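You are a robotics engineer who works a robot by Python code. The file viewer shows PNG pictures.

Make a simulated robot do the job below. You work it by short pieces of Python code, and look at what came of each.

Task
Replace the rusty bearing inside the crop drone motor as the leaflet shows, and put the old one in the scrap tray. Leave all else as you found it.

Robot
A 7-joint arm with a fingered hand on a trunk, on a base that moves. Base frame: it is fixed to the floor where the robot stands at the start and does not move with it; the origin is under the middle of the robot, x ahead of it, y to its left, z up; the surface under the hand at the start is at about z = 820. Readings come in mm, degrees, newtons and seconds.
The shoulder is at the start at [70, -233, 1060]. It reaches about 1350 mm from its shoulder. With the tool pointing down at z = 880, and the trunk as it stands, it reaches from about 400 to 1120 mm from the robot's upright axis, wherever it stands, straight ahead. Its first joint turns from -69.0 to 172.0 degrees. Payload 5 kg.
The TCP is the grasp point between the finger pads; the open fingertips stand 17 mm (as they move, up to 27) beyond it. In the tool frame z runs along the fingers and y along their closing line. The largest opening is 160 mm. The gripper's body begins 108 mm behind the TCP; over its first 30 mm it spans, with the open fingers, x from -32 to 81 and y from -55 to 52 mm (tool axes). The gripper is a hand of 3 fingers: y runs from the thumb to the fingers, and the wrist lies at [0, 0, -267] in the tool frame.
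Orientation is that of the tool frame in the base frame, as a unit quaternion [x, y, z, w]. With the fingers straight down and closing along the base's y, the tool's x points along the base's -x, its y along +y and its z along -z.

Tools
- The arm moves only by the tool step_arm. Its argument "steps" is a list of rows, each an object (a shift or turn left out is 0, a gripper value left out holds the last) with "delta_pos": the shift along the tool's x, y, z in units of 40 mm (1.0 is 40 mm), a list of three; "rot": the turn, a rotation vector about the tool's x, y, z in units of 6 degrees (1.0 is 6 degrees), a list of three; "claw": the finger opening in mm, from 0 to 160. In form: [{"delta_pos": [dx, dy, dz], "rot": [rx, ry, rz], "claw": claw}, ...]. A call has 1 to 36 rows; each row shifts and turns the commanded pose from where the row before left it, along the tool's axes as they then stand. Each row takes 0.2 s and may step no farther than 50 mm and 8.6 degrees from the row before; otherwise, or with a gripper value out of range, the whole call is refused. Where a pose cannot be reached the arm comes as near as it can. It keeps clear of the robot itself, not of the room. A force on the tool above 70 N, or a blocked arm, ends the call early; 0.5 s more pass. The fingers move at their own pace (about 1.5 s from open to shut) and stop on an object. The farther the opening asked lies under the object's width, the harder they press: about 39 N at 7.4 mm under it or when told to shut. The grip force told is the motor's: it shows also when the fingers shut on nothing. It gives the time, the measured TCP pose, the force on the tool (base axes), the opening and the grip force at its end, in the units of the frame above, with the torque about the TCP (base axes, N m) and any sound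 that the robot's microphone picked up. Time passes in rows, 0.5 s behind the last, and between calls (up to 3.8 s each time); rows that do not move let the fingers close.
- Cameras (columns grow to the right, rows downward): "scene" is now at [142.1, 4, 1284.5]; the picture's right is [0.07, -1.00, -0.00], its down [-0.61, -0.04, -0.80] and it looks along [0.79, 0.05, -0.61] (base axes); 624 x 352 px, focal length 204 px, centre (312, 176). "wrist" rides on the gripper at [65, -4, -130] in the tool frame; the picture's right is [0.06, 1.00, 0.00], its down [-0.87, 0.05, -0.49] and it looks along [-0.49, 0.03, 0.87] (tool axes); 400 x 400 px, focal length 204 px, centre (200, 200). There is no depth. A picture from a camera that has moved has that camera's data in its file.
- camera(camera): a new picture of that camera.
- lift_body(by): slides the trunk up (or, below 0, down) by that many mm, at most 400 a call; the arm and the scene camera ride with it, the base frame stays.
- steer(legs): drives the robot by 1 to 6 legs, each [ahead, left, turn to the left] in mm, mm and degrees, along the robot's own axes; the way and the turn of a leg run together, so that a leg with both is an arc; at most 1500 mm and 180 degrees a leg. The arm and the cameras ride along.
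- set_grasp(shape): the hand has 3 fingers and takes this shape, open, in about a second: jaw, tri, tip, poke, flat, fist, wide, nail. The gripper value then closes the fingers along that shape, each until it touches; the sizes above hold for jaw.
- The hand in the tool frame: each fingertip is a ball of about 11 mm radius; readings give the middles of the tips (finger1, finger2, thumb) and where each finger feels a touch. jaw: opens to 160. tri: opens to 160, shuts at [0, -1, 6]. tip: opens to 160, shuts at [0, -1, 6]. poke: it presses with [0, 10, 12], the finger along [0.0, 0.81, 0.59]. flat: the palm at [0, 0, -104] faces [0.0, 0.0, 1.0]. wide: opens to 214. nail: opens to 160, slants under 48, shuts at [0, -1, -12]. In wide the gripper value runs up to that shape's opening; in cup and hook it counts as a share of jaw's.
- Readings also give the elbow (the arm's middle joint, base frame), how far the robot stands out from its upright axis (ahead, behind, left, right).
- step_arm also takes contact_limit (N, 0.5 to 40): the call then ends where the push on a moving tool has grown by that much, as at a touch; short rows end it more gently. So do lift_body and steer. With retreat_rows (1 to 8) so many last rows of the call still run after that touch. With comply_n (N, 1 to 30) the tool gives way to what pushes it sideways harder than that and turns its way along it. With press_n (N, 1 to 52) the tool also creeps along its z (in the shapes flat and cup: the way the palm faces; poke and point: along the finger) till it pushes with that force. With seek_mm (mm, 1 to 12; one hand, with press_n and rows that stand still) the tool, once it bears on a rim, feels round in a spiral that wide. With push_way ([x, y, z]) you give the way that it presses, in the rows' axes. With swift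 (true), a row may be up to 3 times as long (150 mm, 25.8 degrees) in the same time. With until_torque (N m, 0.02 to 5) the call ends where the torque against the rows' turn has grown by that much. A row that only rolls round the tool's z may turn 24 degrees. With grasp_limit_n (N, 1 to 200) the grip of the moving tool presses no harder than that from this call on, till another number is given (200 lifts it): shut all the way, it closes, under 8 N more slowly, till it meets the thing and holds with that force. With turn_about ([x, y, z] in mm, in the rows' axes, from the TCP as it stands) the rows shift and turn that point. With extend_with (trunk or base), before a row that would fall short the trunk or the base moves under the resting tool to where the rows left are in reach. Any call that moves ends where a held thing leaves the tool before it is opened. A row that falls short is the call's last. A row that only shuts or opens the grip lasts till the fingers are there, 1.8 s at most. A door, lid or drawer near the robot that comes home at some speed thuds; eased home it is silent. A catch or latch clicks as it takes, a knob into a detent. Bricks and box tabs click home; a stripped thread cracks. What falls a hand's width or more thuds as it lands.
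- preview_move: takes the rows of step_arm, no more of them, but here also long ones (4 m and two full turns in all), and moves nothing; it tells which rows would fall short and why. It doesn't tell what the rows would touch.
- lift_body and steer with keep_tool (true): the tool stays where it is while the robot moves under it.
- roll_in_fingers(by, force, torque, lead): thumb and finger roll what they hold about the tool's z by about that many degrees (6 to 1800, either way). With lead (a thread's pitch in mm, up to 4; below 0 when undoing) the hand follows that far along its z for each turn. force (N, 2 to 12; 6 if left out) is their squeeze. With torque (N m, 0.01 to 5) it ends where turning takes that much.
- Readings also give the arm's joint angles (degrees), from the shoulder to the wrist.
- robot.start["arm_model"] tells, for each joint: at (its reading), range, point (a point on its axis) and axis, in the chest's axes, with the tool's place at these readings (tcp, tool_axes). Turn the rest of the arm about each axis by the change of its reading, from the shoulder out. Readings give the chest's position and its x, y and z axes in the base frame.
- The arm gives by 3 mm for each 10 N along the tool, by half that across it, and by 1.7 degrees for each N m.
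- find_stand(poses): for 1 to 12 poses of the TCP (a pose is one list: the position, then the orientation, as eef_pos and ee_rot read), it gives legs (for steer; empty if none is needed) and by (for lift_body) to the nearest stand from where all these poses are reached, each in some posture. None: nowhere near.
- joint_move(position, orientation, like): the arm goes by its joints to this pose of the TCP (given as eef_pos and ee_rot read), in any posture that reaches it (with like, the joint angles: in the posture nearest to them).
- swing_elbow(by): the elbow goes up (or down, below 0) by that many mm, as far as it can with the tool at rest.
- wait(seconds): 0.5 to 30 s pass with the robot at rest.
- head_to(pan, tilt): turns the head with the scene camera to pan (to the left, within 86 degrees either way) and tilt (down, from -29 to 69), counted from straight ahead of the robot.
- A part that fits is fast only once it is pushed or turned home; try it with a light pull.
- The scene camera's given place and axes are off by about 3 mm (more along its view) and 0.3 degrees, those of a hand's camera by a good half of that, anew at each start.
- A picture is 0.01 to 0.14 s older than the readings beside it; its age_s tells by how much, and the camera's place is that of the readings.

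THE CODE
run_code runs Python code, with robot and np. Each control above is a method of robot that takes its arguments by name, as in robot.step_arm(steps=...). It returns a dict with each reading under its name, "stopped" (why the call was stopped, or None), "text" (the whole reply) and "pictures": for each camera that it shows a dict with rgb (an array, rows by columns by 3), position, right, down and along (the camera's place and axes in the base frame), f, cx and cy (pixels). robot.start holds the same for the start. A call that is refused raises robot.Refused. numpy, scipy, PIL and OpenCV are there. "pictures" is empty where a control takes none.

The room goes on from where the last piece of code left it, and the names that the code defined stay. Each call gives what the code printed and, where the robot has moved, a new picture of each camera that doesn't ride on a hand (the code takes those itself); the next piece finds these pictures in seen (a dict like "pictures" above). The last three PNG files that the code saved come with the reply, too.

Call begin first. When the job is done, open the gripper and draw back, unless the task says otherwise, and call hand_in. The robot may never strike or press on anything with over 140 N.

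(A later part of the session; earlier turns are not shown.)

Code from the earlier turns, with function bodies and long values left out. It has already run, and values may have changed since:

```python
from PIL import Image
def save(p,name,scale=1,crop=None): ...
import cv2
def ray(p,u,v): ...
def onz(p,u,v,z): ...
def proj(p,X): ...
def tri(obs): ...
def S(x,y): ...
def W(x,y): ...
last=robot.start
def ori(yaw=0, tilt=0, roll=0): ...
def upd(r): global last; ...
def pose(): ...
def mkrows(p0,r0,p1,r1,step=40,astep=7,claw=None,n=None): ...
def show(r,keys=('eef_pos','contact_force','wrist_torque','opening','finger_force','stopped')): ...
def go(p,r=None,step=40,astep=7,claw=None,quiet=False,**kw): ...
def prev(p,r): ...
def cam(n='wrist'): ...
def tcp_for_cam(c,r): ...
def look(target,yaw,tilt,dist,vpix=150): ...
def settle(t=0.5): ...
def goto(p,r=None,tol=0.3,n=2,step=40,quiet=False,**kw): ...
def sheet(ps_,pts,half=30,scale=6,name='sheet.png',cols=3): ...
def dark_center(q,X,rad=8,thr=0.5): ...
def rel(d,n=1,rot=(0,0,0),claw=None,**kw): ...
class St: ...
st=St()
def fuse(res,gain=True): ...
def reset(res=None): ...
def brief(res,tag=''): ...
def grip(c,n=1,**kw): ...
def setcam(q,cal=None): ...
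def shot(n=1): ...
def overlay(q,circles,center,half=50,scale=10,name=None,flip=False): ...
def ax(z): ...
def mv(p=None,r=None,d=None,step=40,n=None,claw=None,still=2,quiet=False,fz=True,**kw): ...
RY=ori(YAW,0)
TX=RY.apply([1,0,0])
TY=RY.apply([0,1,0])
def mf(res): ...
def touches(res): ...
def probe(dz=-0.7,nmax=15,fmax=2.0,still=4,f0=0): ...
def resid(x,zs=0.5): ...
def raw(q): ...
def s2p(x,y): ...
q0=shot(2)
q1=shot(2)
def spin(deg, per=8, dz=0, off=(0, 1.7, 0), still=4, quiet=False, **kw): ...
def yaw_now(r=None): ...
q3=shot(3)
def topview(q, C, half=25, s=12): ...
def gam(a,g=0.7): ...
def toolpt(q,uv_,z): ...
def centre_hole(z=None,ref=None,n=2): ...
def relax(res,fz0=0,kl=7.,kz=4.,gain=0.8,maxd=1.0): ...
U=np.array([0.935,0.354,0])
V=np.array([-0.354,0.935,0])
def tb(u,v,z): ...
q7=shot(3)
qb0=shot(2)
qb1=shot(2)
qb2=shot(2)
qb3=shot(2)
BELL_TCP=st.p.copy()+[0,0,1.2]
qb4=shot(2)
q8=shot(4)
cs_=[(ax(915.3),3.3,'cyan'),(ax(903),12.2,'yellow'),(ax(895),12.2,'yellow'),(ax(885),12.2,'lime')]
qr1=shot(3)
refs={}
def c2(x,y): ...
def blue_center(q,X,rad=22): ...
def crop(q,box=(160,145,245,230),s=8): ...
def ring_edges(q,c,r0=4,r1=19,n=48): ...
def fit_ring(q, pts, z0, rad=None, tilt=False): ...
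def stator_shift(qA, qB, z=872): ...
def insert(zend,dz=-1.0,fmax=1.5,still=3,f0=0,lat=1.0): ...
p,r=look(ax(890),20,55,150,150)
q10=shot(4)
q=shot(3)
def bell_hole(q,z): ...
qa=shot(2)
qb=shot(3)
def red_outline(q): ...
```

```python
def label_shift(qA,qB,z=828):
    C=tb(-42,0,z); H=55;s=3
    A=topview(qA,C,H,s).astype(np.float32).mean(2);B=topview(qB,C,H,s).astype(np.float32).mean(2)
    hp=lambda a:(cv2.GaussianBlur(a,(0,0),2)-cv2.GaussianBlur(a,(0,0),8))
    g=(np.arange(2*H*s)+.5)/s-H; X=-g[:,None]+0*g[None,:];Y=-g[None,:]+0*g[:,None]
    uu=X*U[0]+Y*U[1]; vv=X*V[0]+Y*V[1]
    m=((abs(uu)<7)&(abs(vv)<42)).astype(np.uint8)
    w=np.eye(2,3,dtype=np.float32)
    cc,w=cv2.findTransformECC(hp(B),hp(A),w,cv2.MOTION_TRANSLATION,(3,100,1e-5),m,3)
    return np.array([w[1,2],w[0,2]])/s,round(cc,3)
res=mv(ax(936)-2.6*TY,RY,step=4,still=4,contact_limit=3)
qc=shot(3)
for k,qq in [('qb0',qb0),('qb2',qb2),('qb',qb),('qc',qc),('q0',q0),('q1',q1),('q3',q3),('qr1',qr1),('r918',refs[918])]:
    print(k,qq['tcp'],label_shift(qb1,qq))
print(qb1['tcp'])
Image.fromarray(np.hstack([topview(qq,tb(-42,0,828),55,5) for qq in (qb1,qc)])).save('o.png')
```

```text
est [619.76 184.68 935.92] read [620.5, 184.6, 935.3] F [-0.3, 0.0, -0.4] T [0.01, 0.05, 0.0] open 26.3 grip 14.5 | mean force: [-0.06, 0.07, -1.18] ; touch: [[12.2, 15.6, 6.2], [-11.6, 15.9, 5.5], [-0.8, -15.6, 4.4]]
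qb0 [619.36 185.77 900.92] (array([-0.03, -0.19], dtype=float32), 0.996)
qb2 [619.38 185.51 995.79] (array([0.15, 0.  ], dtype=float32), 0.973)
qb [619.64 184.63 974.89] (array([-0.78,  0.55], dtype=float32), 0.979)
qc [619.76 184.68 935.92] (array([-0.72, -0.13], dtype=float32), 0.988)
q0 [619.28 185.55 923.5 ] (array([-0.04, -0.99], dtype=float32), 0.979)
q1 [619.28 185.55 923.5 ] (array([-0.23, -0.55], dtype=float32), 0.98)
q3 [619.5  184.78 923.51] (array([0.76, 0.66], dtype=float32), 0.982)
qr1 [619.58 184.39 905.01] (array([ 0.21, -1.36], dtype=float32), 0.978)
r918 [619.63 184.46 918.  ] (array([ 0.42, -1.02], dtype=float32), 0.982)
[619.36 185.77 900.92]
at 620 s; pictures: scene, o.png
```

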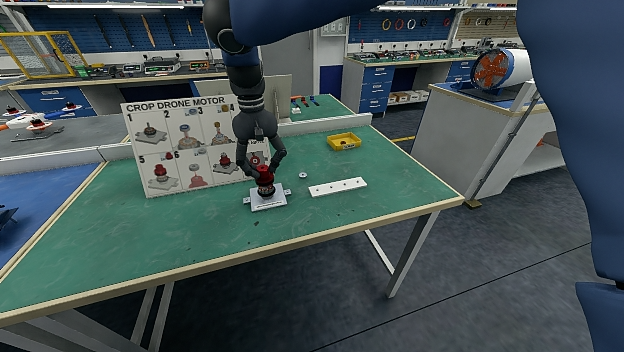

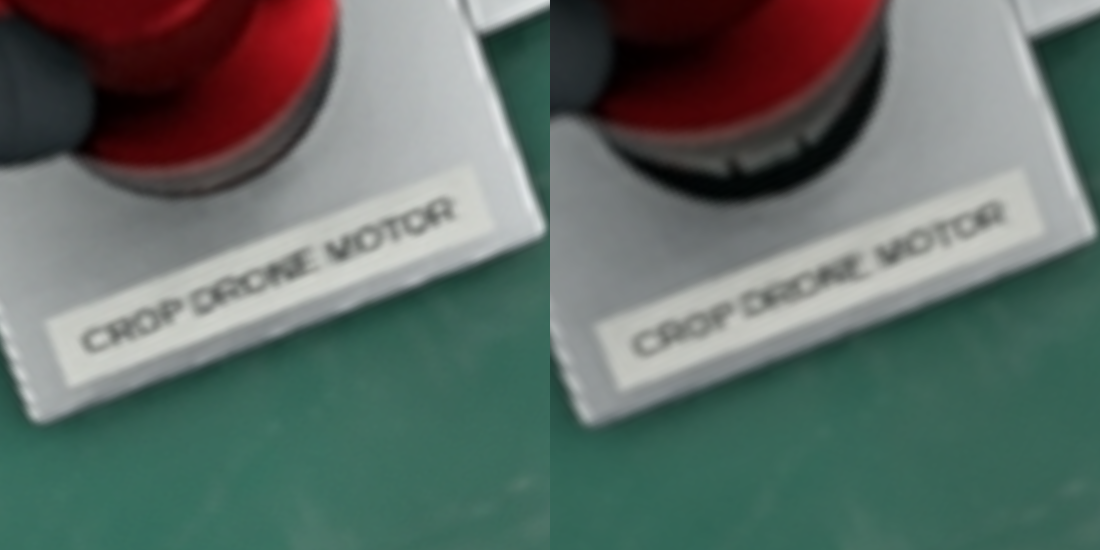

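```python
mv(d=[-0.8,0.3,-4],step=2,still=3,fz=False)
print(label_shift(qb1,shot(2)))
res=insert(898,dz=-1.5,fmax=2.0,f0=-0.9,lat=1.0)
qd=shot(3); Image.fromarray(gam(np.hstack([crop(qq,(145,115,260,230),5) for qq in (qb1,qd)]),0.8)).save('o.png')
```

```text
est [618.96 184.98 931.92] read [619.8, 184.1, 930.6] F [0.1, -0.1, -1.0] T [-0.01, 0.03, 0.05] open 26.3 grip 14.8 | mean force: [-0.08, -0.12, -0.86] ; touch: [[11.8, 16.2, 6.1], [-11.1, 16.2, 5.4], [-0.9, -14.6, 5.4]]
(array([-0.4 , -0.15], dtype=float32), 0.989)
[619.  185.  930.4] [618.4, 185.4, 931.8] [-0.42 -0.09 -0.93] 26.3 [[12.0, 16.1, 6.4], [-11.3, 15.7, 5.8], [-0.7, -15.1, 4.7]] []
[619.  185.  928.9] [618.6, 185.4, 928.2] [ 0.07 -0.21 -0.95] 26.3 [[12.4, 16.0, 6.0], [-11.4, 16.1, 5.0], [-1.4, -15.8, 4.8]] []
[619.  185.  927.4] [617.9, 183.8, 928.0] [ 0.18 -0.16 -1.13] 26.3 [[12.0, 15.4, 5.5], [-11.6, 15.1, 6.3], [-1.0, -14.7, 4.5]] []
[619.  185.  925.9] [619.5, 183.9, 926.1] [ 0.24 -0.01 -0.67] 26.3 [[12.8, 15.7, 5.9], [-11.3, 16.0, 5.6], [-0.2, -14.8, 5.3]] []
[619.  185.  924.4] [619.4, 184.7, 924.9] [ 0.06 -0.08 -1.4 ] 26.3 [[11.7, 15.8, 5.2], [-11.2, 16.1, 5.8], [-0.9, -14.9, 4.5]] []
[619.  185.  922.9] [618.3, 183.8, 923.5] [ 0.02  0.09 -0.81] 26.3 [[12.0, 15.9, 6.2], [-12.4, 15.9, 6.3], [0.2, -15.4, 4.7]] []
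[619.  185.  921.4] [618.9, 186.4, 921.6] [ 1.53  0.37 -0.45] 26.1 [[11.6, 15.7, 6.2], [-11.5, 15.8, 6.8], [-1.0, -14.9, 4.9]] []
[619.2 185.  919.9] [620.0, 185.8, 919.7] [ 1.11  0.03 -0.84] 26.1 [[12.2, 16.4, 6.4], [-11.0, 16.2, 5.5], [-0.6, -14.6, 4.8]] []
[619.3 185.  918.4] [619.0, 185.0, 919.3] [ 0.73  0.32 -0.68] 26.1 [[11.8, 15.5, 6.7], [-11.2, 16.8, 6.7], [-1.1, -15.2, 4.8]] []
[619.3 185.  916.9] [618.7, 184.8, 916.9] [ 0.91  0.02 -0.61] 26.1 [[11.4, 16.2, 6.1], [-11.0, 16.1, 6.4], [-1.3, -14.9, 5.0]] []
[619.3 185.  915.4] [618.5, 185.3, 915.7] [ 0.76  0.09 -0.76] 26.1 [[12.3, 15.4, 6.3], [-11.2, 15.9, 5.5], [-0.5, -14.5, 4.6]] []
[619.3 185.  913.9] [618.4, 185.3, 914.3] [ 0.58 -0.08 -0.76] 26.1 [[11.5, 16.5, 5.1], [-11.0, 15.9, 6.3], [-1.2, -14.5, 4.6]] []
[619.3 185.  912.4] [620.2, 184.4, 912.6] [ 0.81  1.4  -0.61] 26.1 [[12.2, 16.4, 6.1], [-11.0, 16.1, 5.6], [-1.8, -15.3, 5.4]] []
[619.5 185.2 910.9] [619.9, 183.8, 911.0] [ 1.07  0.95 -0.73] 25.6 [[12.5, 16.1, 5.6], [-11.2, 15.5, 5.6], [-2.0, -14.9, 4.8]] []
[619.6 185.4 909.4] [618.6, 184.7, 909.4] [ 0.35  0.69 -1.13] 25.6 [[11.7, 17.2, 6.0], [-10.8, 16.5, 6.0], [-0.9, -14.6, 5.0]] []
[619.6 185.4 907.9] [620.0, 184.8, 909.0] [ 2.42  0.87 -0.17] 25.6 [[12.1, 15.7, 6.6], [-11.6, 16.0, 5.6], [-0.8, -15.8, 5.1]] []
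[620.  185.5 906.4] [619.0, 184.9, 906.8] [ 0.96  0.35 -0.55] 25.6 [[12.1, 15.8, 5.8], [-11.0, 15.9, 6.8], [-1.4, -15.0, 5.2]] []
[620.1 185.5 904.9] [618.5, 185.6, 905.0] [-0.13  0.28 -0.63] 25.6 [[11.5, 16.4, 6.6], [-11.4, 16.0, 6.1], [-0.6, -15.3, 4.7]] []
[620.1 185.5 903.4] [620.3, 184.6, 904.3] [-0.32  0.36 -1.03] 25.6 [[11.7, 16.4, 5.9], [-11.1, 16.0, 5.7], [-0.8, -15.0, 4.9]] []
[620.1 185.5 901.9] [619.3, 185.6, 901.2] [ 0.02  0.49 -0.72] 25.6 [[12.1, 15.8, 6.1], [-10.4, 16.4, 6.5], [-0.7, -14.9, 5.1]] []
[620.1 185.5 900.4] [619.2, 184.6, 900.1] [-0.06 -0.01 -1.07] 25.6 [[12.4, 16.1, 6.3], [-10.4, 16.2, 6.3], [-1.4, -15.6, 5.8]] []
[620.1 185.5 898.9] [619.4, 185.8, 897.8] [ 0.26 -0.1   0.86] 26.6 [[12.1, 15.9, 5.9], [-10.4, 16.3, 5.0], [-0.5, -14.5, 5.2]] []
[620.1 185.5 898. ] [619.4, 185.8, 897.6] [0.6  0.09 2.13] 26.6 [[12.5, 16.7, 5.8], [-11.0, 16.3, 6.0], [-0.4, -15.1, 5.1]] []
at 644 s; pictures: scene, o.png
```

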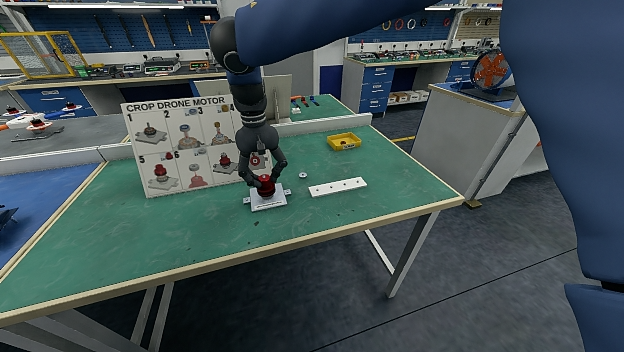

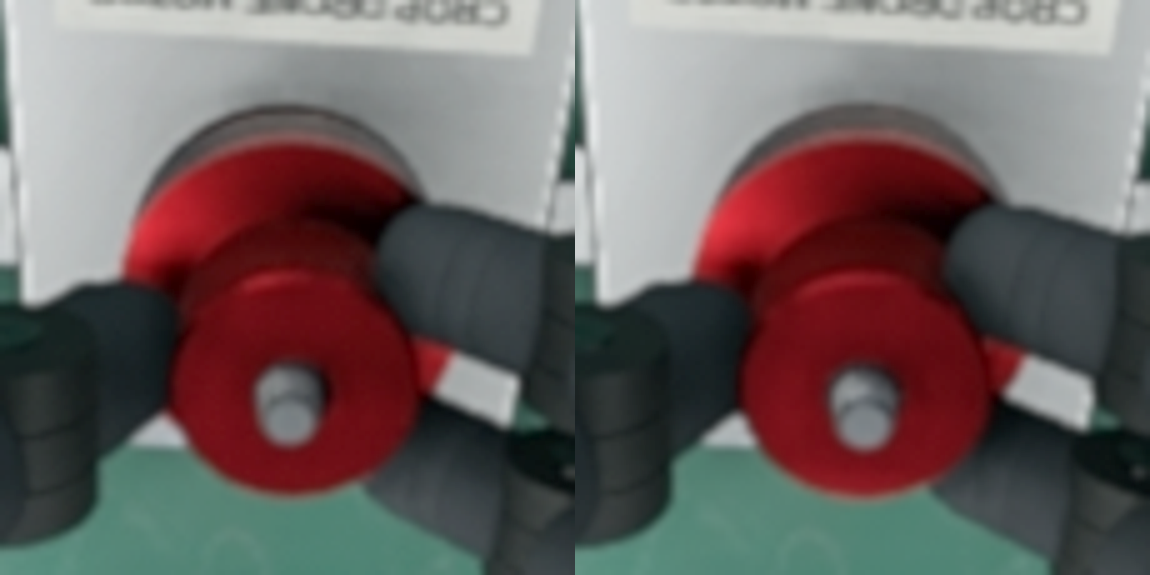

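```python
mv(d=[0,0,0.8],still=2,fz=False,quiet=True)
grip(52)
mv(d=[0,0,55],step=10,quiet=True)
mv(ax(965)-2*TY,RY,quiet=True)
grip(70)
p,r=look(ax(905),20,55,150,150)
mv(p+[0,0,15],r,quiet=True); res=mv(p,r,still=4)
q11=shot(3)
Image.fromarray(gam(np.hstack([overlay(q,[(ax(915.5),3.3,'cyan')],ax(888),half=60,scale=6,flip=True) for q in (q7,q11)]),0.8)).save('o.png')
mv(p+[0,0,25],r,quiet=True)
mv(ax(970)-2*TY,RY,quiet=True)
NP=tb(70,-138,830.5)
mv([NP[0],NP[1],970],RY,quiet=True)
upd(robot.set_grasp(shape='nail')); grip(40)
mv([NP[0],NP[1],865],RY,step=25,still=4)
q=shot(3); c=dark_center(q,NP,7); X=onz(q,*c,830.5); print(X)
overlay(q,[(X,14.7),(X,4)],X,half=45,scale=8,name='o2.png')
```

```text
grip est [620.09 185.55 898.8 ] read [619.5, 184.2, 899.6] F [0.2, -0.2, 0.2] T [0.01, 0.01, 0.0] open 51.2 grip 0.1 | mean force: [0.0, 0.5, 0.34]
   tips [[14.9, 36.5, 5.8], [-15.0, 36.2, 6.1], [-0.5, -37.3, 4.8]]
grip est [619.61 185.15 964.97] read [620.5, 184.2, 964.8] F [-0.4, -0.8, -0.3] T [-0.02, -0.03, -0.03] open 68.8 grip 0.0 | mean force: [-0.04, -0.31, 0.05]
   tips [[14.5, 45.4, 5.9], [-14.8, 45.4, 5.8], [0.0, -47.3, 5.4]]
 est [620.56 189.17 933.48] read [621.7, 188.4, 933.7] F [-0.4, -0.4, 0.1] T [0.0, -0.02, 0.01] open 68.8 grip 0.1 | mean force: [-0.07, 0.02, -0.01]
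grip est [733.01  82.9  970.02] read [732.4, 82.9, 969.9] F [0.4, -0.5, 0.1] T [-0.02, 0.0, 0.03] open 39.7 grip 0.0 | mean force: [0.06, 0.06, 0.18]
   tips [[14.7, 29.6, -11.5], [-14.8, 31.2, -11.8], [-0.1, -32.4, -12.8]]
 est [733.1   82.86 864.87] read [733.3, 82.6, 863.5] F [-0.3, 0.1, -0.1] T [0.0, 0.0, -0.02] open 39.9 grip 0.1 | mean force: [0.14, -0.21, -0.54]
[737.74  82.77 830.5 ]
at 664 s; pictures: scene, o.png, o2.png
```

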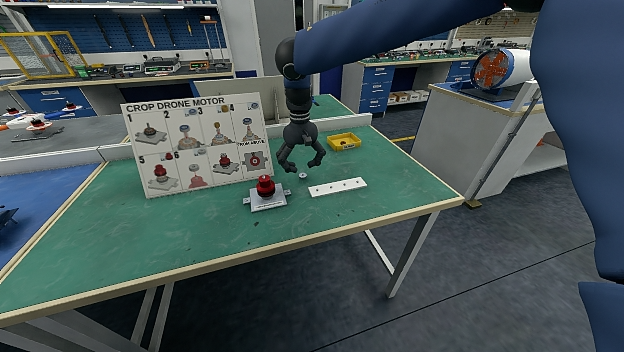

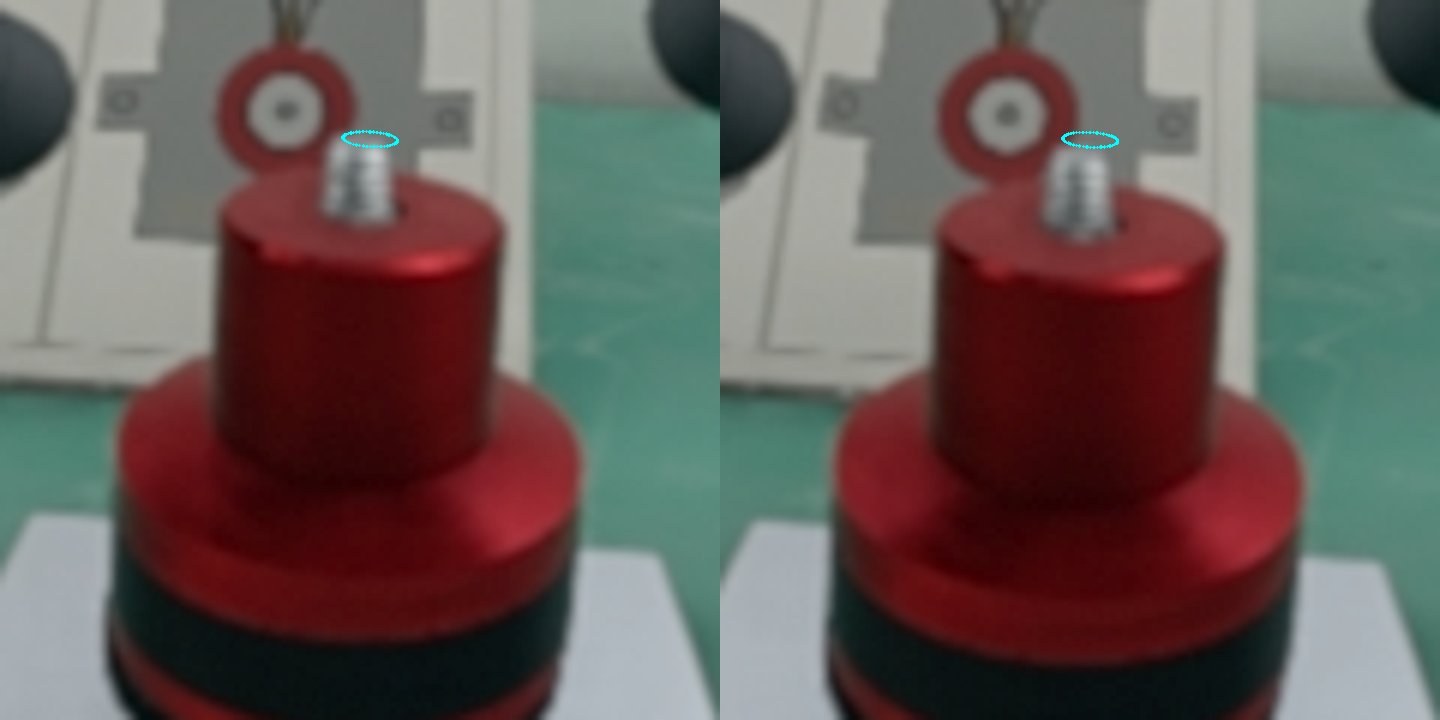

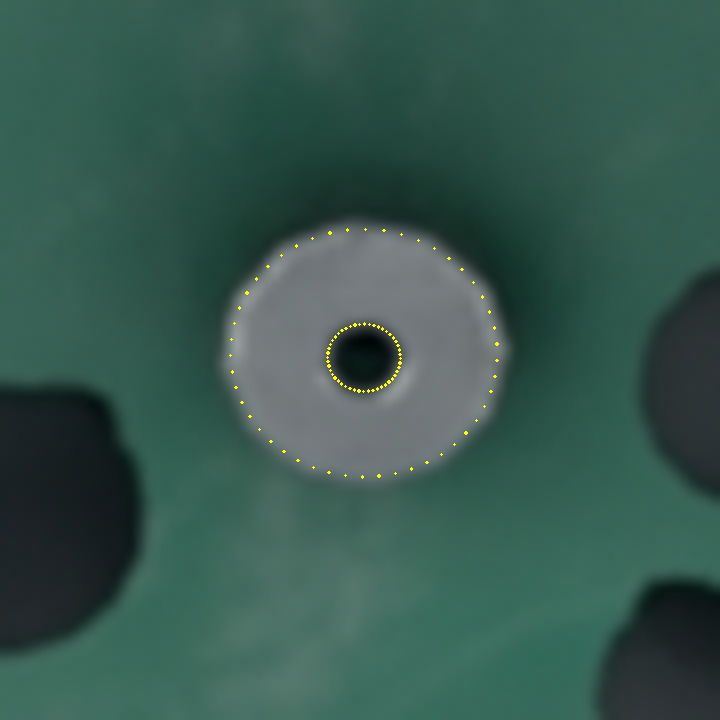

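```python
NP=X.copy()
tgt=NP-RY.apply([0.3,1.3,0]); tgt[2]=838
mv(tgt,RY,step=8,still=4)
q=shot(2); c=dark_center(q,NP,8); tp=toolpt(q,c,830.5); print(tp)
mv(d=0.7*st.r.apply([tp[0]-0.4,tp[1]-1.4,0])+[0,0,-14],step=2,still=3,fz=False,contact_limit=3)
q=shot(2); c=dark_center(q,NP,8); tp=toolpt(q,c,830.5); print(tp)
res=probe(dz=-0.8,nmax=10,fmax=0.8,still=3)
q=shot(2); c=dark_center(q,NP,8); tp=toolpt(q,c,830.5); print(tp,last['fingertips'])
overlay(q,[(NP,14.7)],NP,half=50,scale=8,name='o.png')
```

```text
est [738.22  81.6  838.05] read [735.4, 81.1, 838.6] F [0.3, -0.4, 0.6] T [-0.02, -0.01, -0.02] open 39.9 grip 0.0 | mean force: [0.08, 0.34, -0.2]
[0.54 2.07 7.55]
 est [737.97  82.01 824.05] read [736.4, 81.7, 824.4] F [0.6, -0.6, 1.2] T [-0.02, 0.01, 0.03] open 39.9 grip 0.1 | mean force: [-0.25, -0.33, 0.09]
[ 1.34  2.25 -6.45]
[738.   82.  823.3] [738.2, 82.5, 824.1] [-0.21 -0.09 -0.08] [-0.02, -0.01, -0.01] 39.9 []
[738.   82.1 822.6] [738.1, 82.5, 823.9] [-0.13 -0.29 -0.35] [0.04, 0.01, 0.0] 39.9 []
[738.   82.1 821.9] [738.0, 82.5, 823.7] [ 0.14 -0.51 -0.02] [0.0, 0.01, -0.01] 39.9 []
[738.1  82.1 821.2] [738.9, 82.5, 821.6] [-0.18 -0.19  0.1 ] [0.0, -0.01, 0.02] 39.9 []
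[738.1  82.1 820.5] [738.9, 81.9, 822.2] [-0.1  -0.33  0.29] [-0.02, 0.01, -0.01] 39.9 []
[738.1  82.1 819.7] [738.2, 82.6, 819.8] [-0.26  0.11  0.05] [-0.04, 0.01, 0.0] 39.9 []
[738.1  82.2 818.9] [738.1, 82.9, 819.0] [-0.12 -0.25 -0.22] [-0.02, -0.01, 0.01] 39.9 []
[738.1  82.2 818.1] [738.1, 83.0, 818.7] [0.29 0.04 2.56] [-0.05, 0.02, -0.01] 40.2 ['touch: [[12.4, 24.5, -1.2], -, [1.1, -31.8, -0.3]]']
[  1.87   1.54 -12.39] [[14.7, 29.6, -11.5], [-14.8, 31.2, -11.8], [-0.1, -32.4, -12.8]]
at 675 s; pictures: scene, o.png
```

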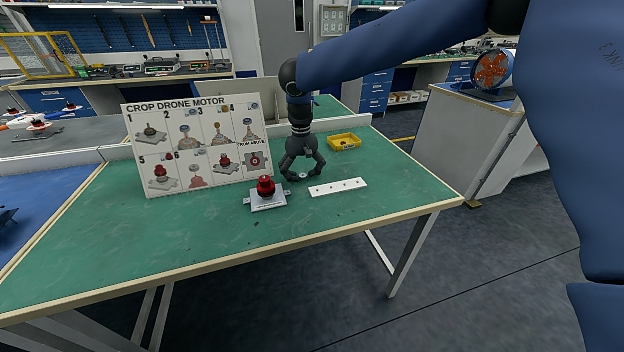

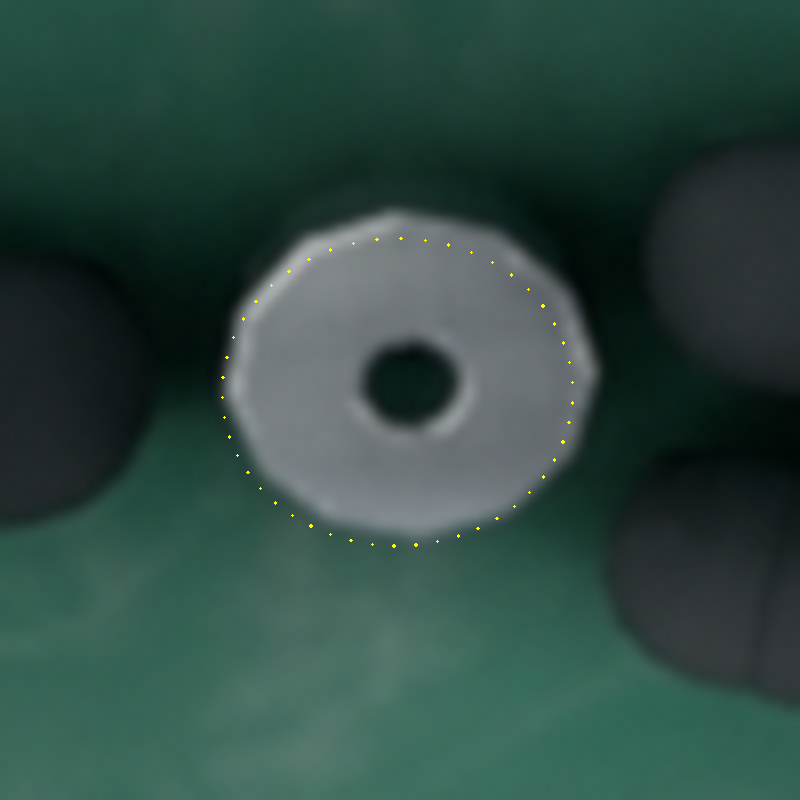

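```python
mv(d=[0,0,1.5],still=2,fz=False,quiet=True)
mv(d=1.0*TX,still=3,fz=False)
grip(30)
res=grip(0,n=2,grasp_limit_n=6)
res=mv(d=[0,0,0],still=5)
qa=shot(2)
res=mv(d=[0,0,6],step=1.5,still=4,fz=False)
res=mv(d=[0,0,20],step=5,still=4)
qb=shot(3)
Image.fromarray(gam(np.hstack([crop(qa,(160,155,245,240)),crop(qb,(160,155,245,240))]),0.8)).save('o.png')
print(last['fingertips'])
```

```text
est [737.17  81.88 819.61] read [736.8, 82.5, 818.3] F [0.9, 1.5, 2.1] T [0.04, 0.05, -0.05] open 40.4 grip 0.1 | mean force: [0.81, 0.13, 1.59] ; touch: [[12.5, 25.0, -0.9], -, -]
grip est [737.17  81.88 819.61] read [736.6, 82.5, 817.9] F [0.8, 1.0, 0.9] T [-0.03, 0.04, -0.02] open 28.5 grip 0.1 | mean force: [0.25, -0.01, 0.86] ; touch: [-, -, [-0.2, -27.6, -1.3]] ; stopped in row 2: the held thing left the tool; the commanded pose is now the measured one
   tips [[14.7, 24.9, -12.5], [-14.6, 25.2, -11.4], [0.1, -26.9, -12.6]]
grip est [737.17  81.88 819.61] read [736.5, 82.6, 819.2] F [0.1, -0.2, -0.1] T [0.0, 0.0, 0.03] open 16.6 grip 3.2 | mean force: [-0.21, 0.02, 0.58] ; touch: [[9.0, 13.9, -11.0], [-7.7, 8.4, -12.0], [-0.1, -11.2, -13.4]]
   tips [[15.2, 19.5, -12.2], [-14.4, 16.2, -12.2], [-0.6, -21.7, -12.5]]
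 est [737.17  81.88 819.61] read [736.4, 82.7, 819.6] F [-0.7, 0.8, 1.1] T [0.0, -0.01, 0.0] open 15.3 grip 6.1 | mean force: [-0.23, 0.06, 0.48] ; touch: [[9.9, 13.5, -8.4], [-8.9, 9.0, -12.3], [0.4, -10.9, -14.4]]
 est [737.17  81.88 825.61] read [737.3, 81.1, 824.1] F [-0.2, -1.3, 0.0] T [-0.02, -0.01, -0.05] open 15.3 grip 6.1 | mean force: [-0.04, -0.04, 0.04] ; touch: [[9.4, 13.4, -12.2], [-8.7, 8.9, -11.7], [-0.6, -10.6, -12.2]]
 est [737.19  81.89 845.57] read [737.6, 82.1, 844.8] F [0.2, -0.4, 0.2] T [0.03, 0.0, 0.02] open 15.2 grip 5.7 | mean force: [0.08, 0.09, -0.22] ; touch: [[8.9, 12.6, -11.6], [-9.6, 8.6, -12.5], [0.2, -10.9, -12.6]]
[[14.7, 19.2, -12.3], [-14.4, 16.2, -12.2], [0.7, -21.8, -12.6]]
at 685 s; pictures: scene, o.png
```

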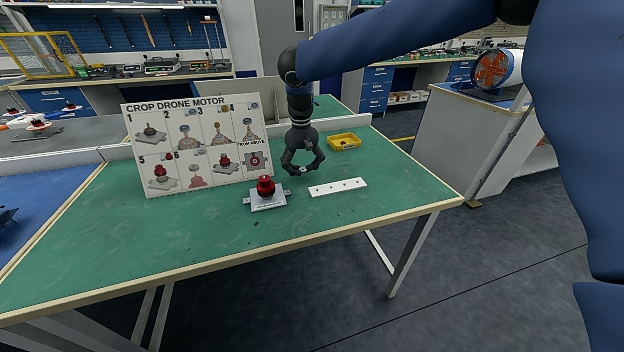

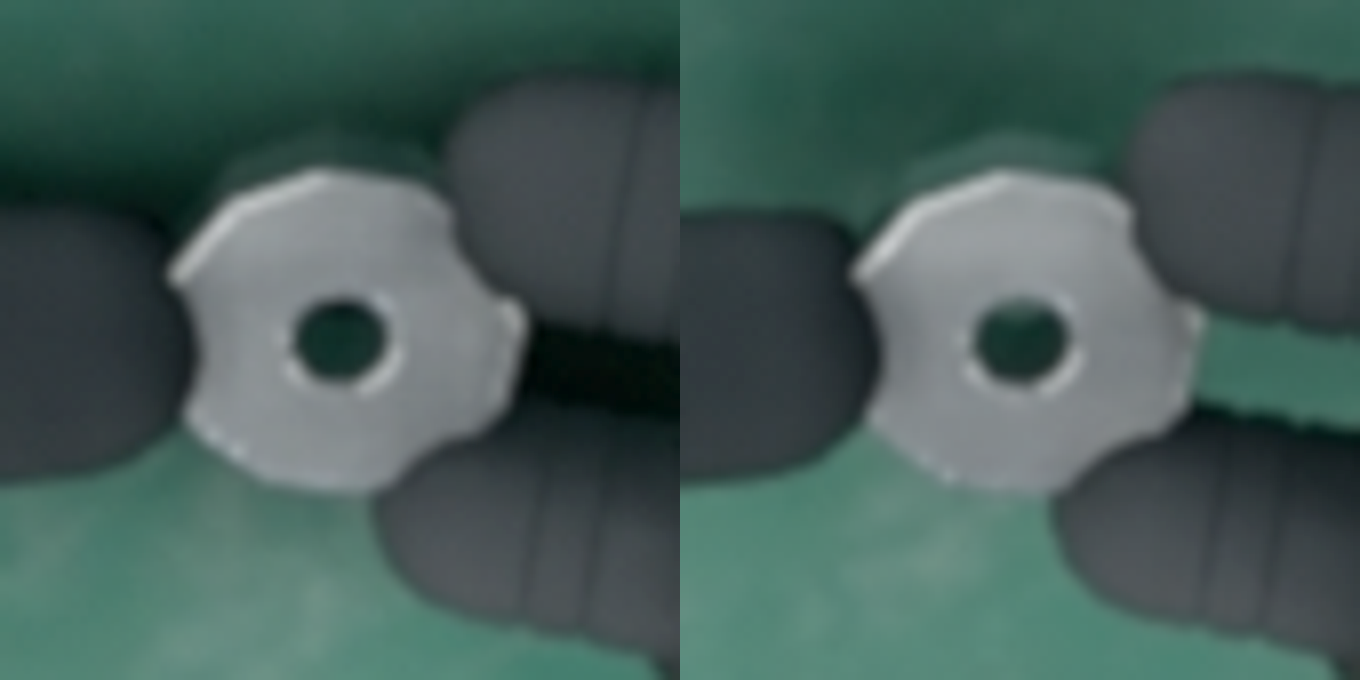

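```python
mv([st.p[0],st.p[1],965],step=20,quiet=True)
mv(ax(965),RY,step=20,quiet=True)
mv(r=ori(110,0),quiet=True); 
RB=ori(200,0)
mv(ax(965)-RB.apply([1,1.6,0]),RB,still=4)
mv(ax(960)-RB.apply([1,1.6,0]),RB,step=2,still=4)
print(last['joint angles'])
qa=shot(4)
Xn=qa['tcp']+qa['R'].apply([1,1.6,-12.3]); c=dark_center(qa,Xn,8); print(c,toolpt(qa,c,Xn[2]))
overlay(qa,[(ax(915.5),3.3,'cyan'),(Xn,15.2),(Xn,4),(ax(905),17.3,'lime')],ax(940),half=50,scale=10,name='o.png')
```

```text
est [617.32 188.16 964.96] read [617.6, 186.7, 964.5] F [-0.3, -0.5, -0.4] T [-0.03, -0.01, -0.01] open 14.7 grip 5.6 | mean force: [-0.32, -0.08, -0.09] ; touch: [[8.9, 12.8, -12.6], [-9.6, 9.6, -12.1], [0.2, -10.7, -13.2]]
 est [617.37 188.27 959.9 ] read [618.3, 188.0, 958.7] F [-0.2, 0.4, -0.4] T [-0.02, 0.01, 0.03] open 14.7 grip 5.8 | mean force: [0.03, 0.19, -0.24] ; touch: [[9.5, 12.7, -12.3], [-8.4, 8.6, -12.0], [-0.3, -11.1, -13.0]]
[146.5, -3.7, -126.7, 105.1, -35.5, 45.0, -87.5]
(np.float64(202.42206584413168), np.float64(198.32212164424328)) [ -0.04   1.82 -12.3 ]
at 697 s; pictures: scene, o.png
```

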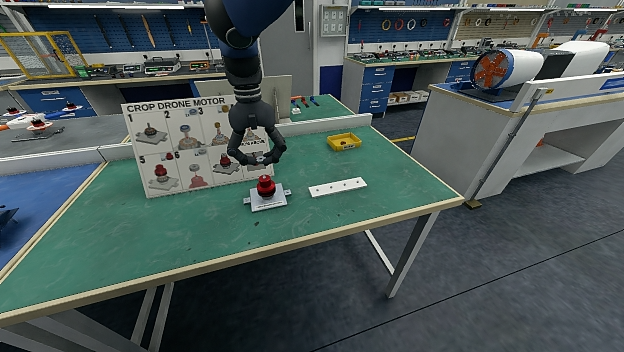

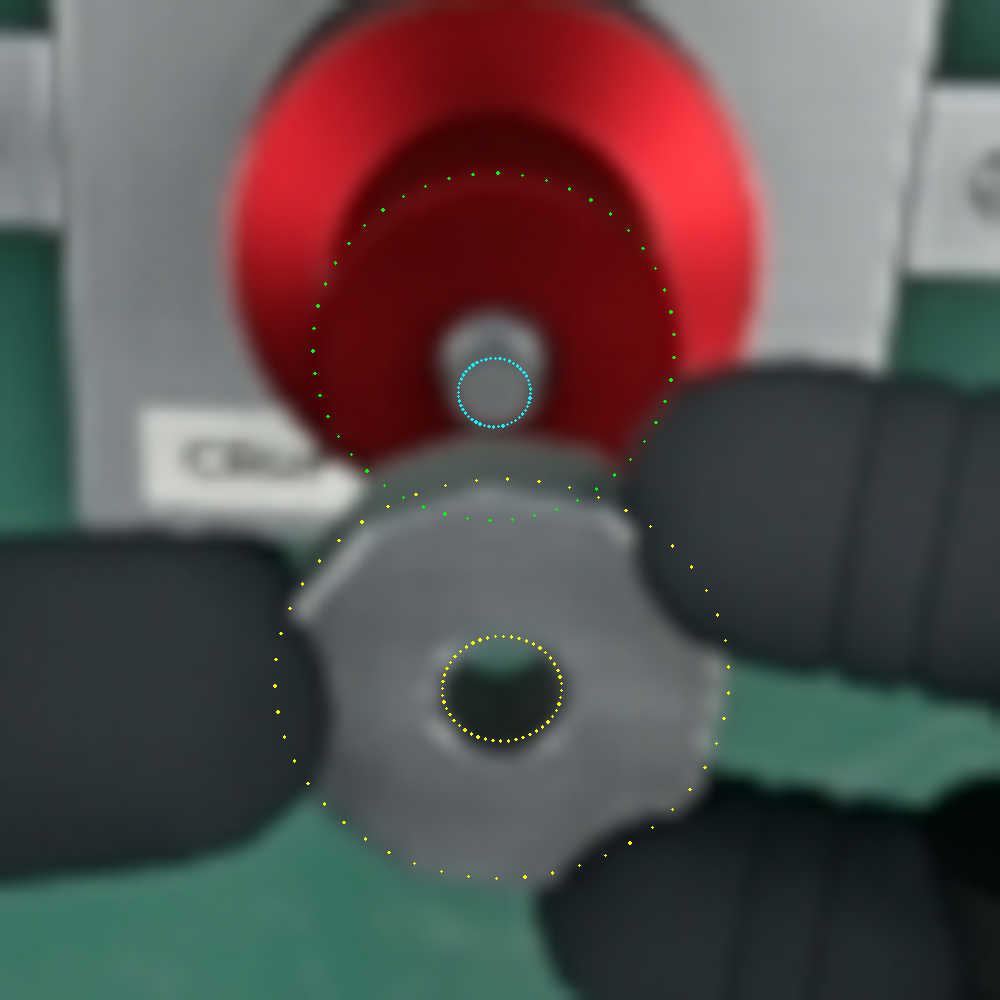

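```python
mv(d=RB.apply([0.7,-0.15,0])+[0,0,-40],step=5,still=4,fz=False)
qb=shot(3)
a=overlay(qb,[(ax(905),17.3,'lime'),(ax(871),28,'cyan')],ax(915),half=55,scale=6)
res=insert(906,dz=-0.8,fmax=1.2,f0=-0.2,lat=0.8)
qc=shot(3)
b=overlay(qc,[(ax(915.5),3.3,'cyan'),(ax(871),28,'cyan')],ax(915),half=55,scale=6)
Image.fromarray(gam(np.hstack([a,b]),0.8)).save('o.png')
```

```text
est [617.98 188.65 919.9 ] read [618.8, 188.4, 920.4] F [-0.6, -0.4, 0.8] T [0.01, 0.01, -0.04] open 14.7 grip 5.7 | mean force: [0.02, 0.06, -0.24] ; touch: [[9.1, 12.7, -12.3], [-8.9, 8.9, -12.2], [0.8, -11.0, -13.0]]
[618.  188.7 919.1] [618.9, 189.0, 919.2] [-0.07  0.07 -0.29] 14.7 [[9.7, 13.6, -11.9], [-9.3, 8.2, -11.6], [0.3, -11.1, -13.3]] []
[618.  188.7 918.3] [618.4, 189.5, 918.3] [ 0.13  0.09 -0.14] 14.7 [[9.2, 12.8, -11.9], [-9.1, 9.6, -12.4], [0.6, -11.3, -13.6]] []
[618.  188.7 917.5] [618.5, 189.5, 918.4] [-0.05  0.05 -0.09] 14.7 [[8.3, 12.3, -11.7], [-9.2, 9.2, -12.2], [0.1, -11.7, -13.1]] []
[618.  188.7 916.7] [619.2, 188.4, 916.1] [-0.15 -0.34  0.03] 14.7 [[8.3, 12.9, -11.8], [-8.5, 9.3, -11.0], [-0.1, -11.2, -12.8]] []
[618.  188.7 915.9] [619.8, 188.3, 916.8] [ 0.04 -0.46  0.08] 14.7 [[8.8, 12.5, -11.8], [-9.7, 9.1, -11.8], [-0.6, -11.0, -13.3]] []
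[618.  188.7 915.1] [618.1, 189.6, 914.2] [-0.26 -0.24 -0.27] 14.7 [[9.7, 12.6, -11.3], [-9.3, 9.2, -12.2], [0.2, -11.7, -13.0]] []
[618.  188.7 914.3] [618.6, 189.5, 913.7] [-0.19  0.27 -0.17] 14.7 [[9.4, 13.4, -12.6], [-9.3, 9.0, -11.7], [0.4, -10.7, -12.7]] []
[618.  188.7 913.5] [619.8, 188.8, 913.3] [-0.24 -0.02 -0.02] 14.7 [[9.2, 13.1, -11.4], [-9.1, 9.0, -12.0], [0.0, -10.8, -13.1]] []
[618.  188.7 912.7] [619.8, 188.8, 913.3] [ 0.21 -0.22  0.16] 14.7 [[9.3, 12.6, -11.3], [-9.8, 8.7, -11.7], [-0.3, -10.5, -13.0]] []
[618.  188.7 911.9] [619.8, 188.9, 912.9] [ 0.34 -0.48  1.66] 14.8 [[8.8, 12.8, -12.1], [-9.2, 8.9, -11.9], [0.0, -11.3, -12.9]] []
at 709 s; pictures: scene, o.png
```

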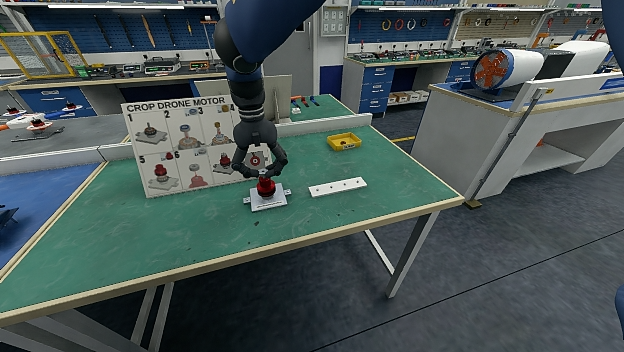

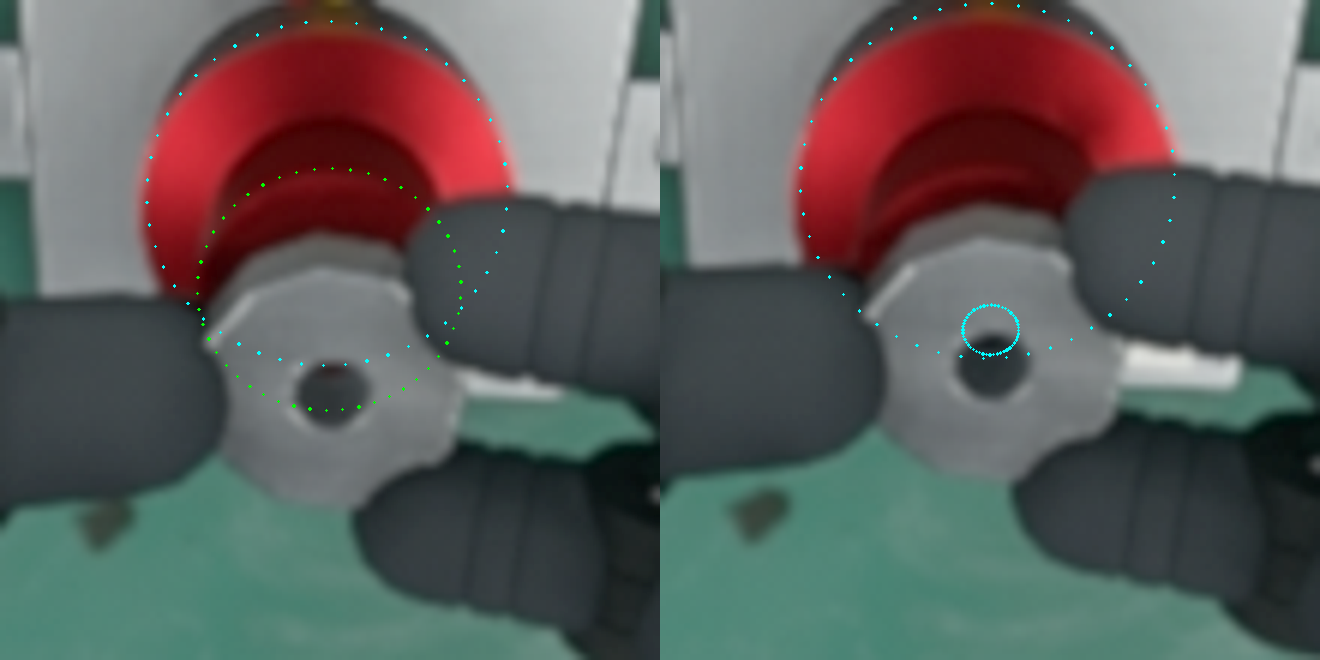

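```python
for d in ([0.6,0,0],[-1.2,0,0],[0.6,0.6,0],[0,-1.2,0],[0,0.6,0]):
    res=mv(d=d,still=4,fz=False,quiet=True); print(st.p,res['eef_pos'],mf(res),res['wrist_torque'],res['touch'])
qc=shot(3)
Image.fromarray(gam(crop(qc,(150,130,255,240),7),0.7)).save('o.png')
```

```text
[618.58 188.65 911.9 ] [619.7, 188.9, 912.9] [ 0.12 -0.06  2.2 ] [-0.01, 0.0, 0.01] [[9.0, 13.5, -11.0], [-8.8, 9.3, -12.2], [0.1, -11.4, -13.3]]
[617.38 188.65 911.9 ] [618.4, 187.7, 913.4] [-0.35 -0.44 -0.07] [-0.01, 0.01, 0.01] [[8.7, 11.6, -12.7], [-9.3, 10.5, -12.1], [0.0, -10.7, -12.9]]
[617.98 189.25 911.9 ] [618.7, 187.8, 913.5] [-2.62 -0.22  0.21] [0.0, -0.02, -0.01] [[9.5, 11.4, -12.2], [-8.7, 10.0, -11.2], [-0.1, -11.4, -12.2]]
[617.98 188.05 911.9 ] [618.8, 187.4, 913.5] [-3.06  0.83  0.07] [-0.01, -0.02, 0.01] [[9.5, 11.6, -11.4], [-9.2, 8.8, -12.5], [0.2, -10.7, -11.3]]
[617.98 188.65 911.9 ] [618.8, 187.6, 913.4] [-3.75 -0.08 -0.06] [0.03, -0.03, 0.01] [[8.8, 10.5, -12.2], [-9.5, 10.7, -12.3], [-0.1, -10.6, -12.1]]
at 714 s; pictures: scene, o.png
```

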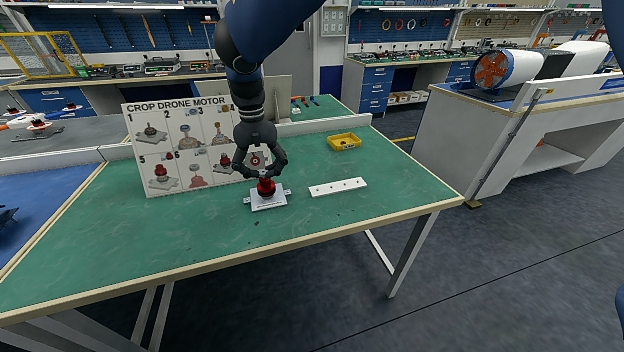

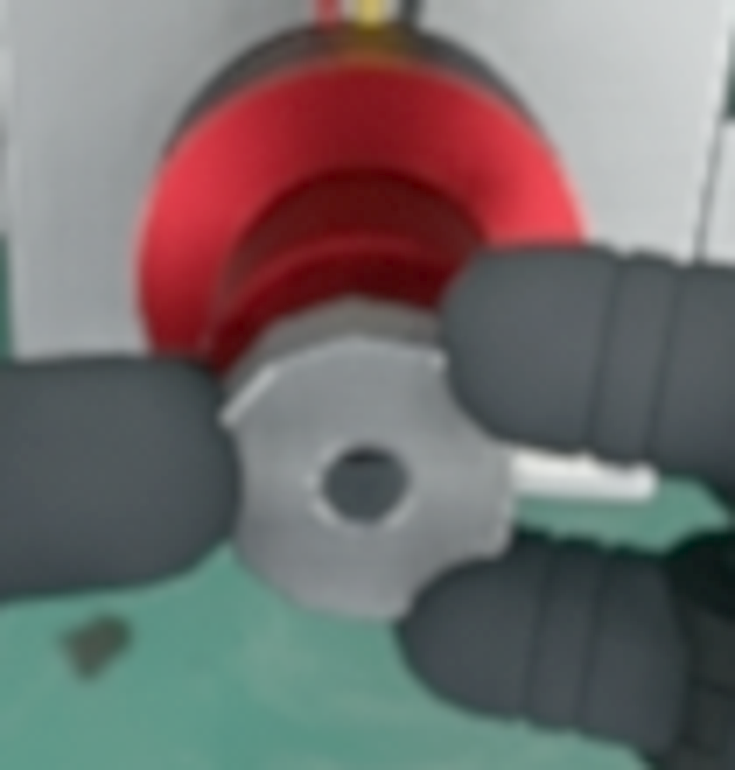

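```python
for i in range(3):
    f=mf(res); 
    if np.hypot(f[0],f[1])<0.7: break
    res=mv(d=np.r_[f[:2],0]/7,still=4,fz=False,quiet=True); print(st.p,mf(res))
res=insert(906,dz=-0.5,fmax=1.5,f0=-0.2,lat=0.8)
qc=shot(3)
Image.fromarray(gam(crop(qc,(150,130,255,240),7),0.7)).save('o.png')
Xn=qc['tcp']+qc['R'].apply([0,1.6,-12.3]); c=dark_center(qc,Xn,8); print(c,toolpt(qc,c,Xn[2]),last['fingertips'])
```

```text
[617.44 188.64 911.9 ] [-1.43  0.34 -0.55]
[617.24 188.69 911.9 ] [-1.02  0.56  0.03]
[617.09 188.77 911.9 ] [-1.25  0.29 -0.48]
[617.1 188.8 911.4] [617.8, 188.7, 911.3] [-2.52 -0.7  -0.27] 14.8 [[8.6, 11.4, -12.7], [-9.6, 9.2, -12.5], [-0.1, -11.2, -12.8]] []
[616.7 188.7 910.9] [617.6, 188.6, 911.3] [-1.1  -0.37  0.01] 14.9 [[9.3, 12.2, -12.0], [-9.4, 9.5, -11.1], [-0.3, -11.4, -13.3]] []
[616.6 188.6 910.4] [617.6, 188.6, 911.3] [-1.12 -0.12 -0.52] 14.9 [[9.6, 12.5, -12.3], [-8.9, 9.6, -12.4], [0.4, -11.3, -12.7]] []
[616.4 188.6 909.9] [617.5, 188.6, 910.9] [-0.21 -0.17  1.71] 14.8 [[8.9, 12.2, -11.9], [-9.1, 9.1, -12.3], [-0.1, -11.0, -13.1]] []
(np.float64(202.76068011808837), np.float64(199.5197820248163)) [ -0.95   2.11 -12.3 ] [[14.8, 18.2, -12.4], [-14.9, 16.0, -11.7], [-0.2, -20.5, -13.1]]
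at 722 s; pictures: scene, o.png
```

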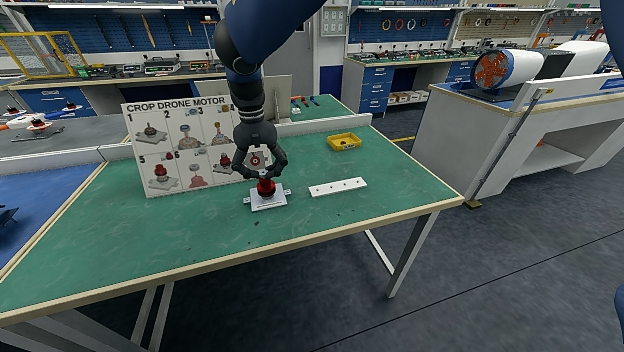

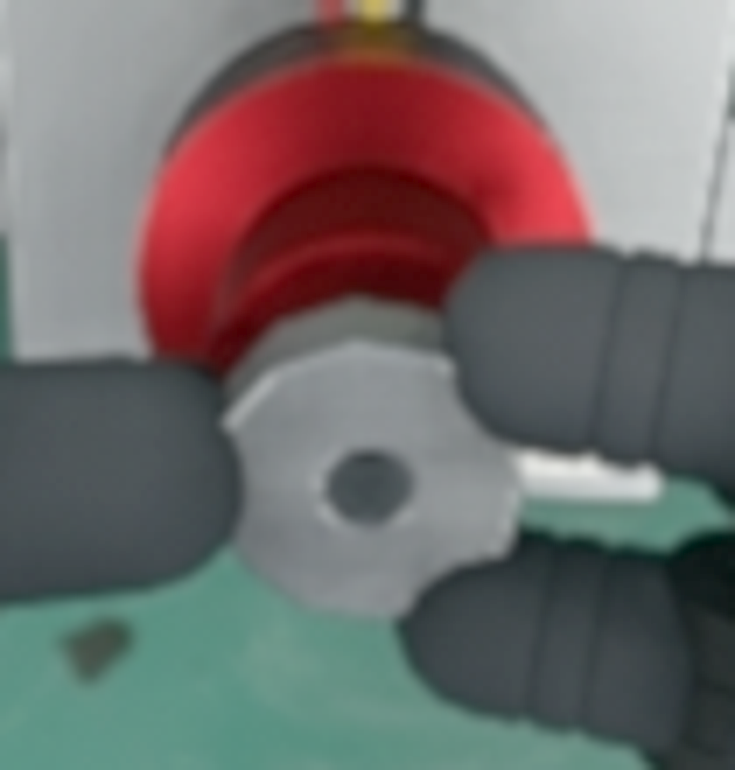

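```python
OFF=(0.0,1.9,0)
def screw(n,deg=-20,fz0=1.5,tmax=0.12,pitch=1.4):
    global res
    for i in range(n):
        d=relax(res,fz0=fz0,gain=0.7,maxd=0.7)
        mv(d=d,still=0,fz=False,quiet=True)
        res=spin(deg,per=5,off=OFF,dz=deg/360*pitch,still=4,quiet=True)
        print(round(yaw_now()),st.p,res['eef_pos'],mf(res),res['wrist_torque'],res['opening'],res['joint angles'][-1],res['stopped'],[l for l in res['text'].split('\n') if 'sound' in l])
        if res['stopped'] or abs(res['wrist_torque'][2])>tmax or res['joint angles'][-1]>150: break
screw(12)
qc=shot(3)
Image.fromarray(gam(crop(qc,(150,130,255,240),7),0.7)).save('o.png'); print(last['touch'])
```

```text
180 [617.04 188.7  909.86] [618.1, 189.0, 909.4] [-0.34  1.09  0.97] [-0.04, 0.0, -0.01] 15.2 -67.7 None []
160 [617.66 188.69 909.69] [617.0, 188.6, 908.9] [-1.96  3.02  0.06] [-0.05, -0.01, 0.06] 14.8 -49.7 None []
140 [618.03 188.66 909.36] [619.0, 188.9, 909.9] [-0.54  0.38  3.29] [-0.06, 0.0, 0.03] 14.7 -30.9 None []
120 [618.4  188.2  909.59] [618.7, 188.4, 910.0] [-0.73  1.2  -0.62] [-0.06, 0.0, 0.01] 14.6 -12.6 None []
100 [618.56 187.7  909.15] [621.3, 188.2, 910.3] [0.32 2.88 1.4 ] [-0.06, 0.02, 0.03] 14.8 6.3 None []
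80 [618.59 187.33 909.05] [620.3, 187.7, 909.7] [0.75 3.51 1.46] [-0.04, 0.02, 0.0] 14.8 25.0 None []
60 [618.44 187.06 908.97] [620.3, 187.2, 909.4] [1.51 2.17 2.38] [-0.02, 0.03, 0.0] 15.0 44.2 None []
40 [618.17 186.77 909.04] [620.7, 186.3, 909.7] [1.26 2.46 0.15] [0.05, 0.02, 0.03] 14.9 62.9 None []
20 [617.72 186.68 908.73] [620.3, 186.1, 909.7] [0.06 0.97 0.13] [-0.05, 0.0, 0.02] 15.0 82.3 None []
0 [617.08 186.67 908.41] [618.6, 185.8, 909.4] [ 3.91 -0.47 -0.72] [-0.02, 0.02, 0.02] 15.0 101.4 None []
-20 [616.82 186.73 907.94] [618.3, 185.8, 908.9] [1.66 0.42 1.88] [0.02, 0.04, 0.03] 14.7 122.1 None []
-40 [616.41 187.11 907.93] [618.0, 185.9, 909.5] [ 1.75 -2.81  0.36] [0.01, 0.0, 0.05] 14.6 141.4 None []
[[7.5, 11.2, -12.6], [-10.5, 9.9, -11.9], [1.3, -11.0, -13.4]]
at 747 s; pictures: scene, o.png
```

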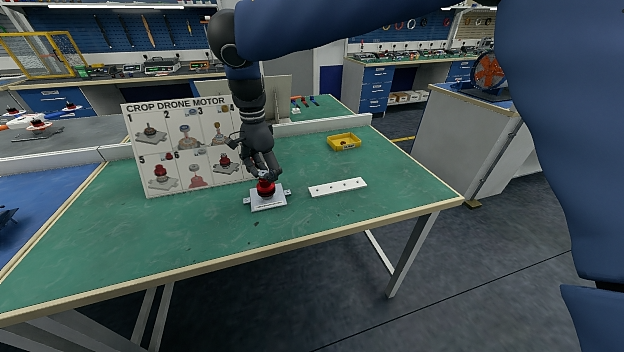

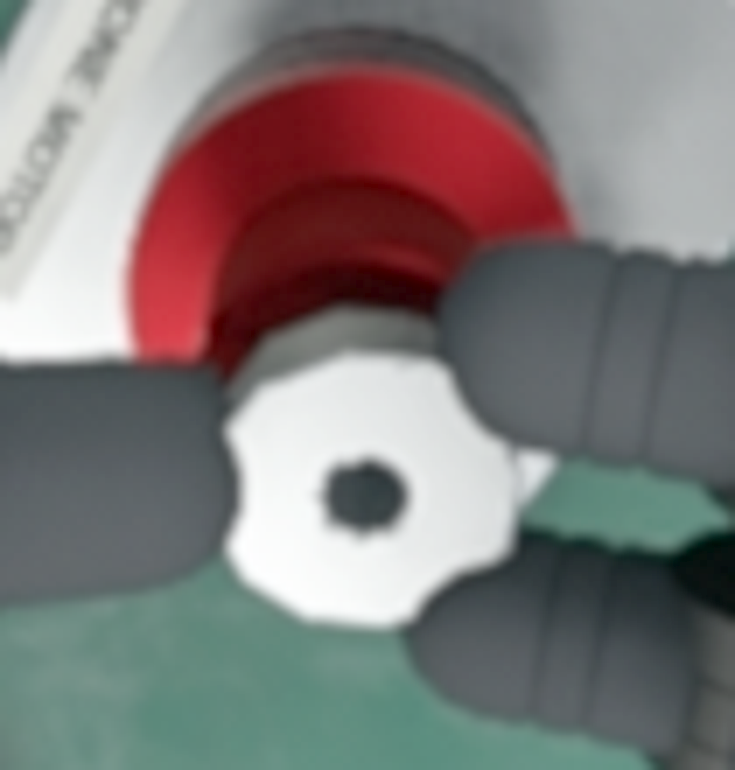

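```python
res=probe(dz=0.5,nmax=6,fmax=1.8,still=4)
```

```text
[616.4 187.1 908.4] [618.0, 185.9, 909.5] [ 1.7  -3.15  0.31] [0.0, 0.01, 0.0] 14.6 ['touch: [[7.7, 11.7, -11.9], [-10.0, 9.5, -12.2], [1.3, -11.1, -13.4]]']
[616.4 187.1 908.9] [618.0, 185.9, 909.5] [ 1.42 -3.19  0.25] [0.05, 0.01, 0.04] 14.6 ['touch: [[8.4, 12.0, -11.5], [-9.9, 10.5, -12.5], [1.7, -11.3, -13.3]]']
[616.4 187.1 909.4] [618.0, 185.9, 909.7] [ 1.41 -3.22 -1.25] [0.03, 0.03, 0.02] 14.6 ['touch: [[9.0, 11.9, -11.7], [-9.3, 9.9, -12.0], [1.3, -11.5, -13.0]]']
[616.4 187.1 909.9] [618.0, 185.9, 909.7] [ 1.59 -3.31 -1.26] [0.03, 0.03, 0.02] 14.6 ['touch: [[7.8, 12.3, -11.8], [-9.5, 10.4, -12.2], [0.4, -11.1, -12.8]]']
[616.4 187.1 910.4] [616.1, 186.0, 911.3] [ 4.41 -3.28 -3.32] [0.04, 0.07, -0.01] 14.8 ['touch: [[8.6, 11.7, -12.1], [-10.2, 9.6, -11.1], [1.1, -11.0, -12.9]]']
at 752 s; pictures: scene
```

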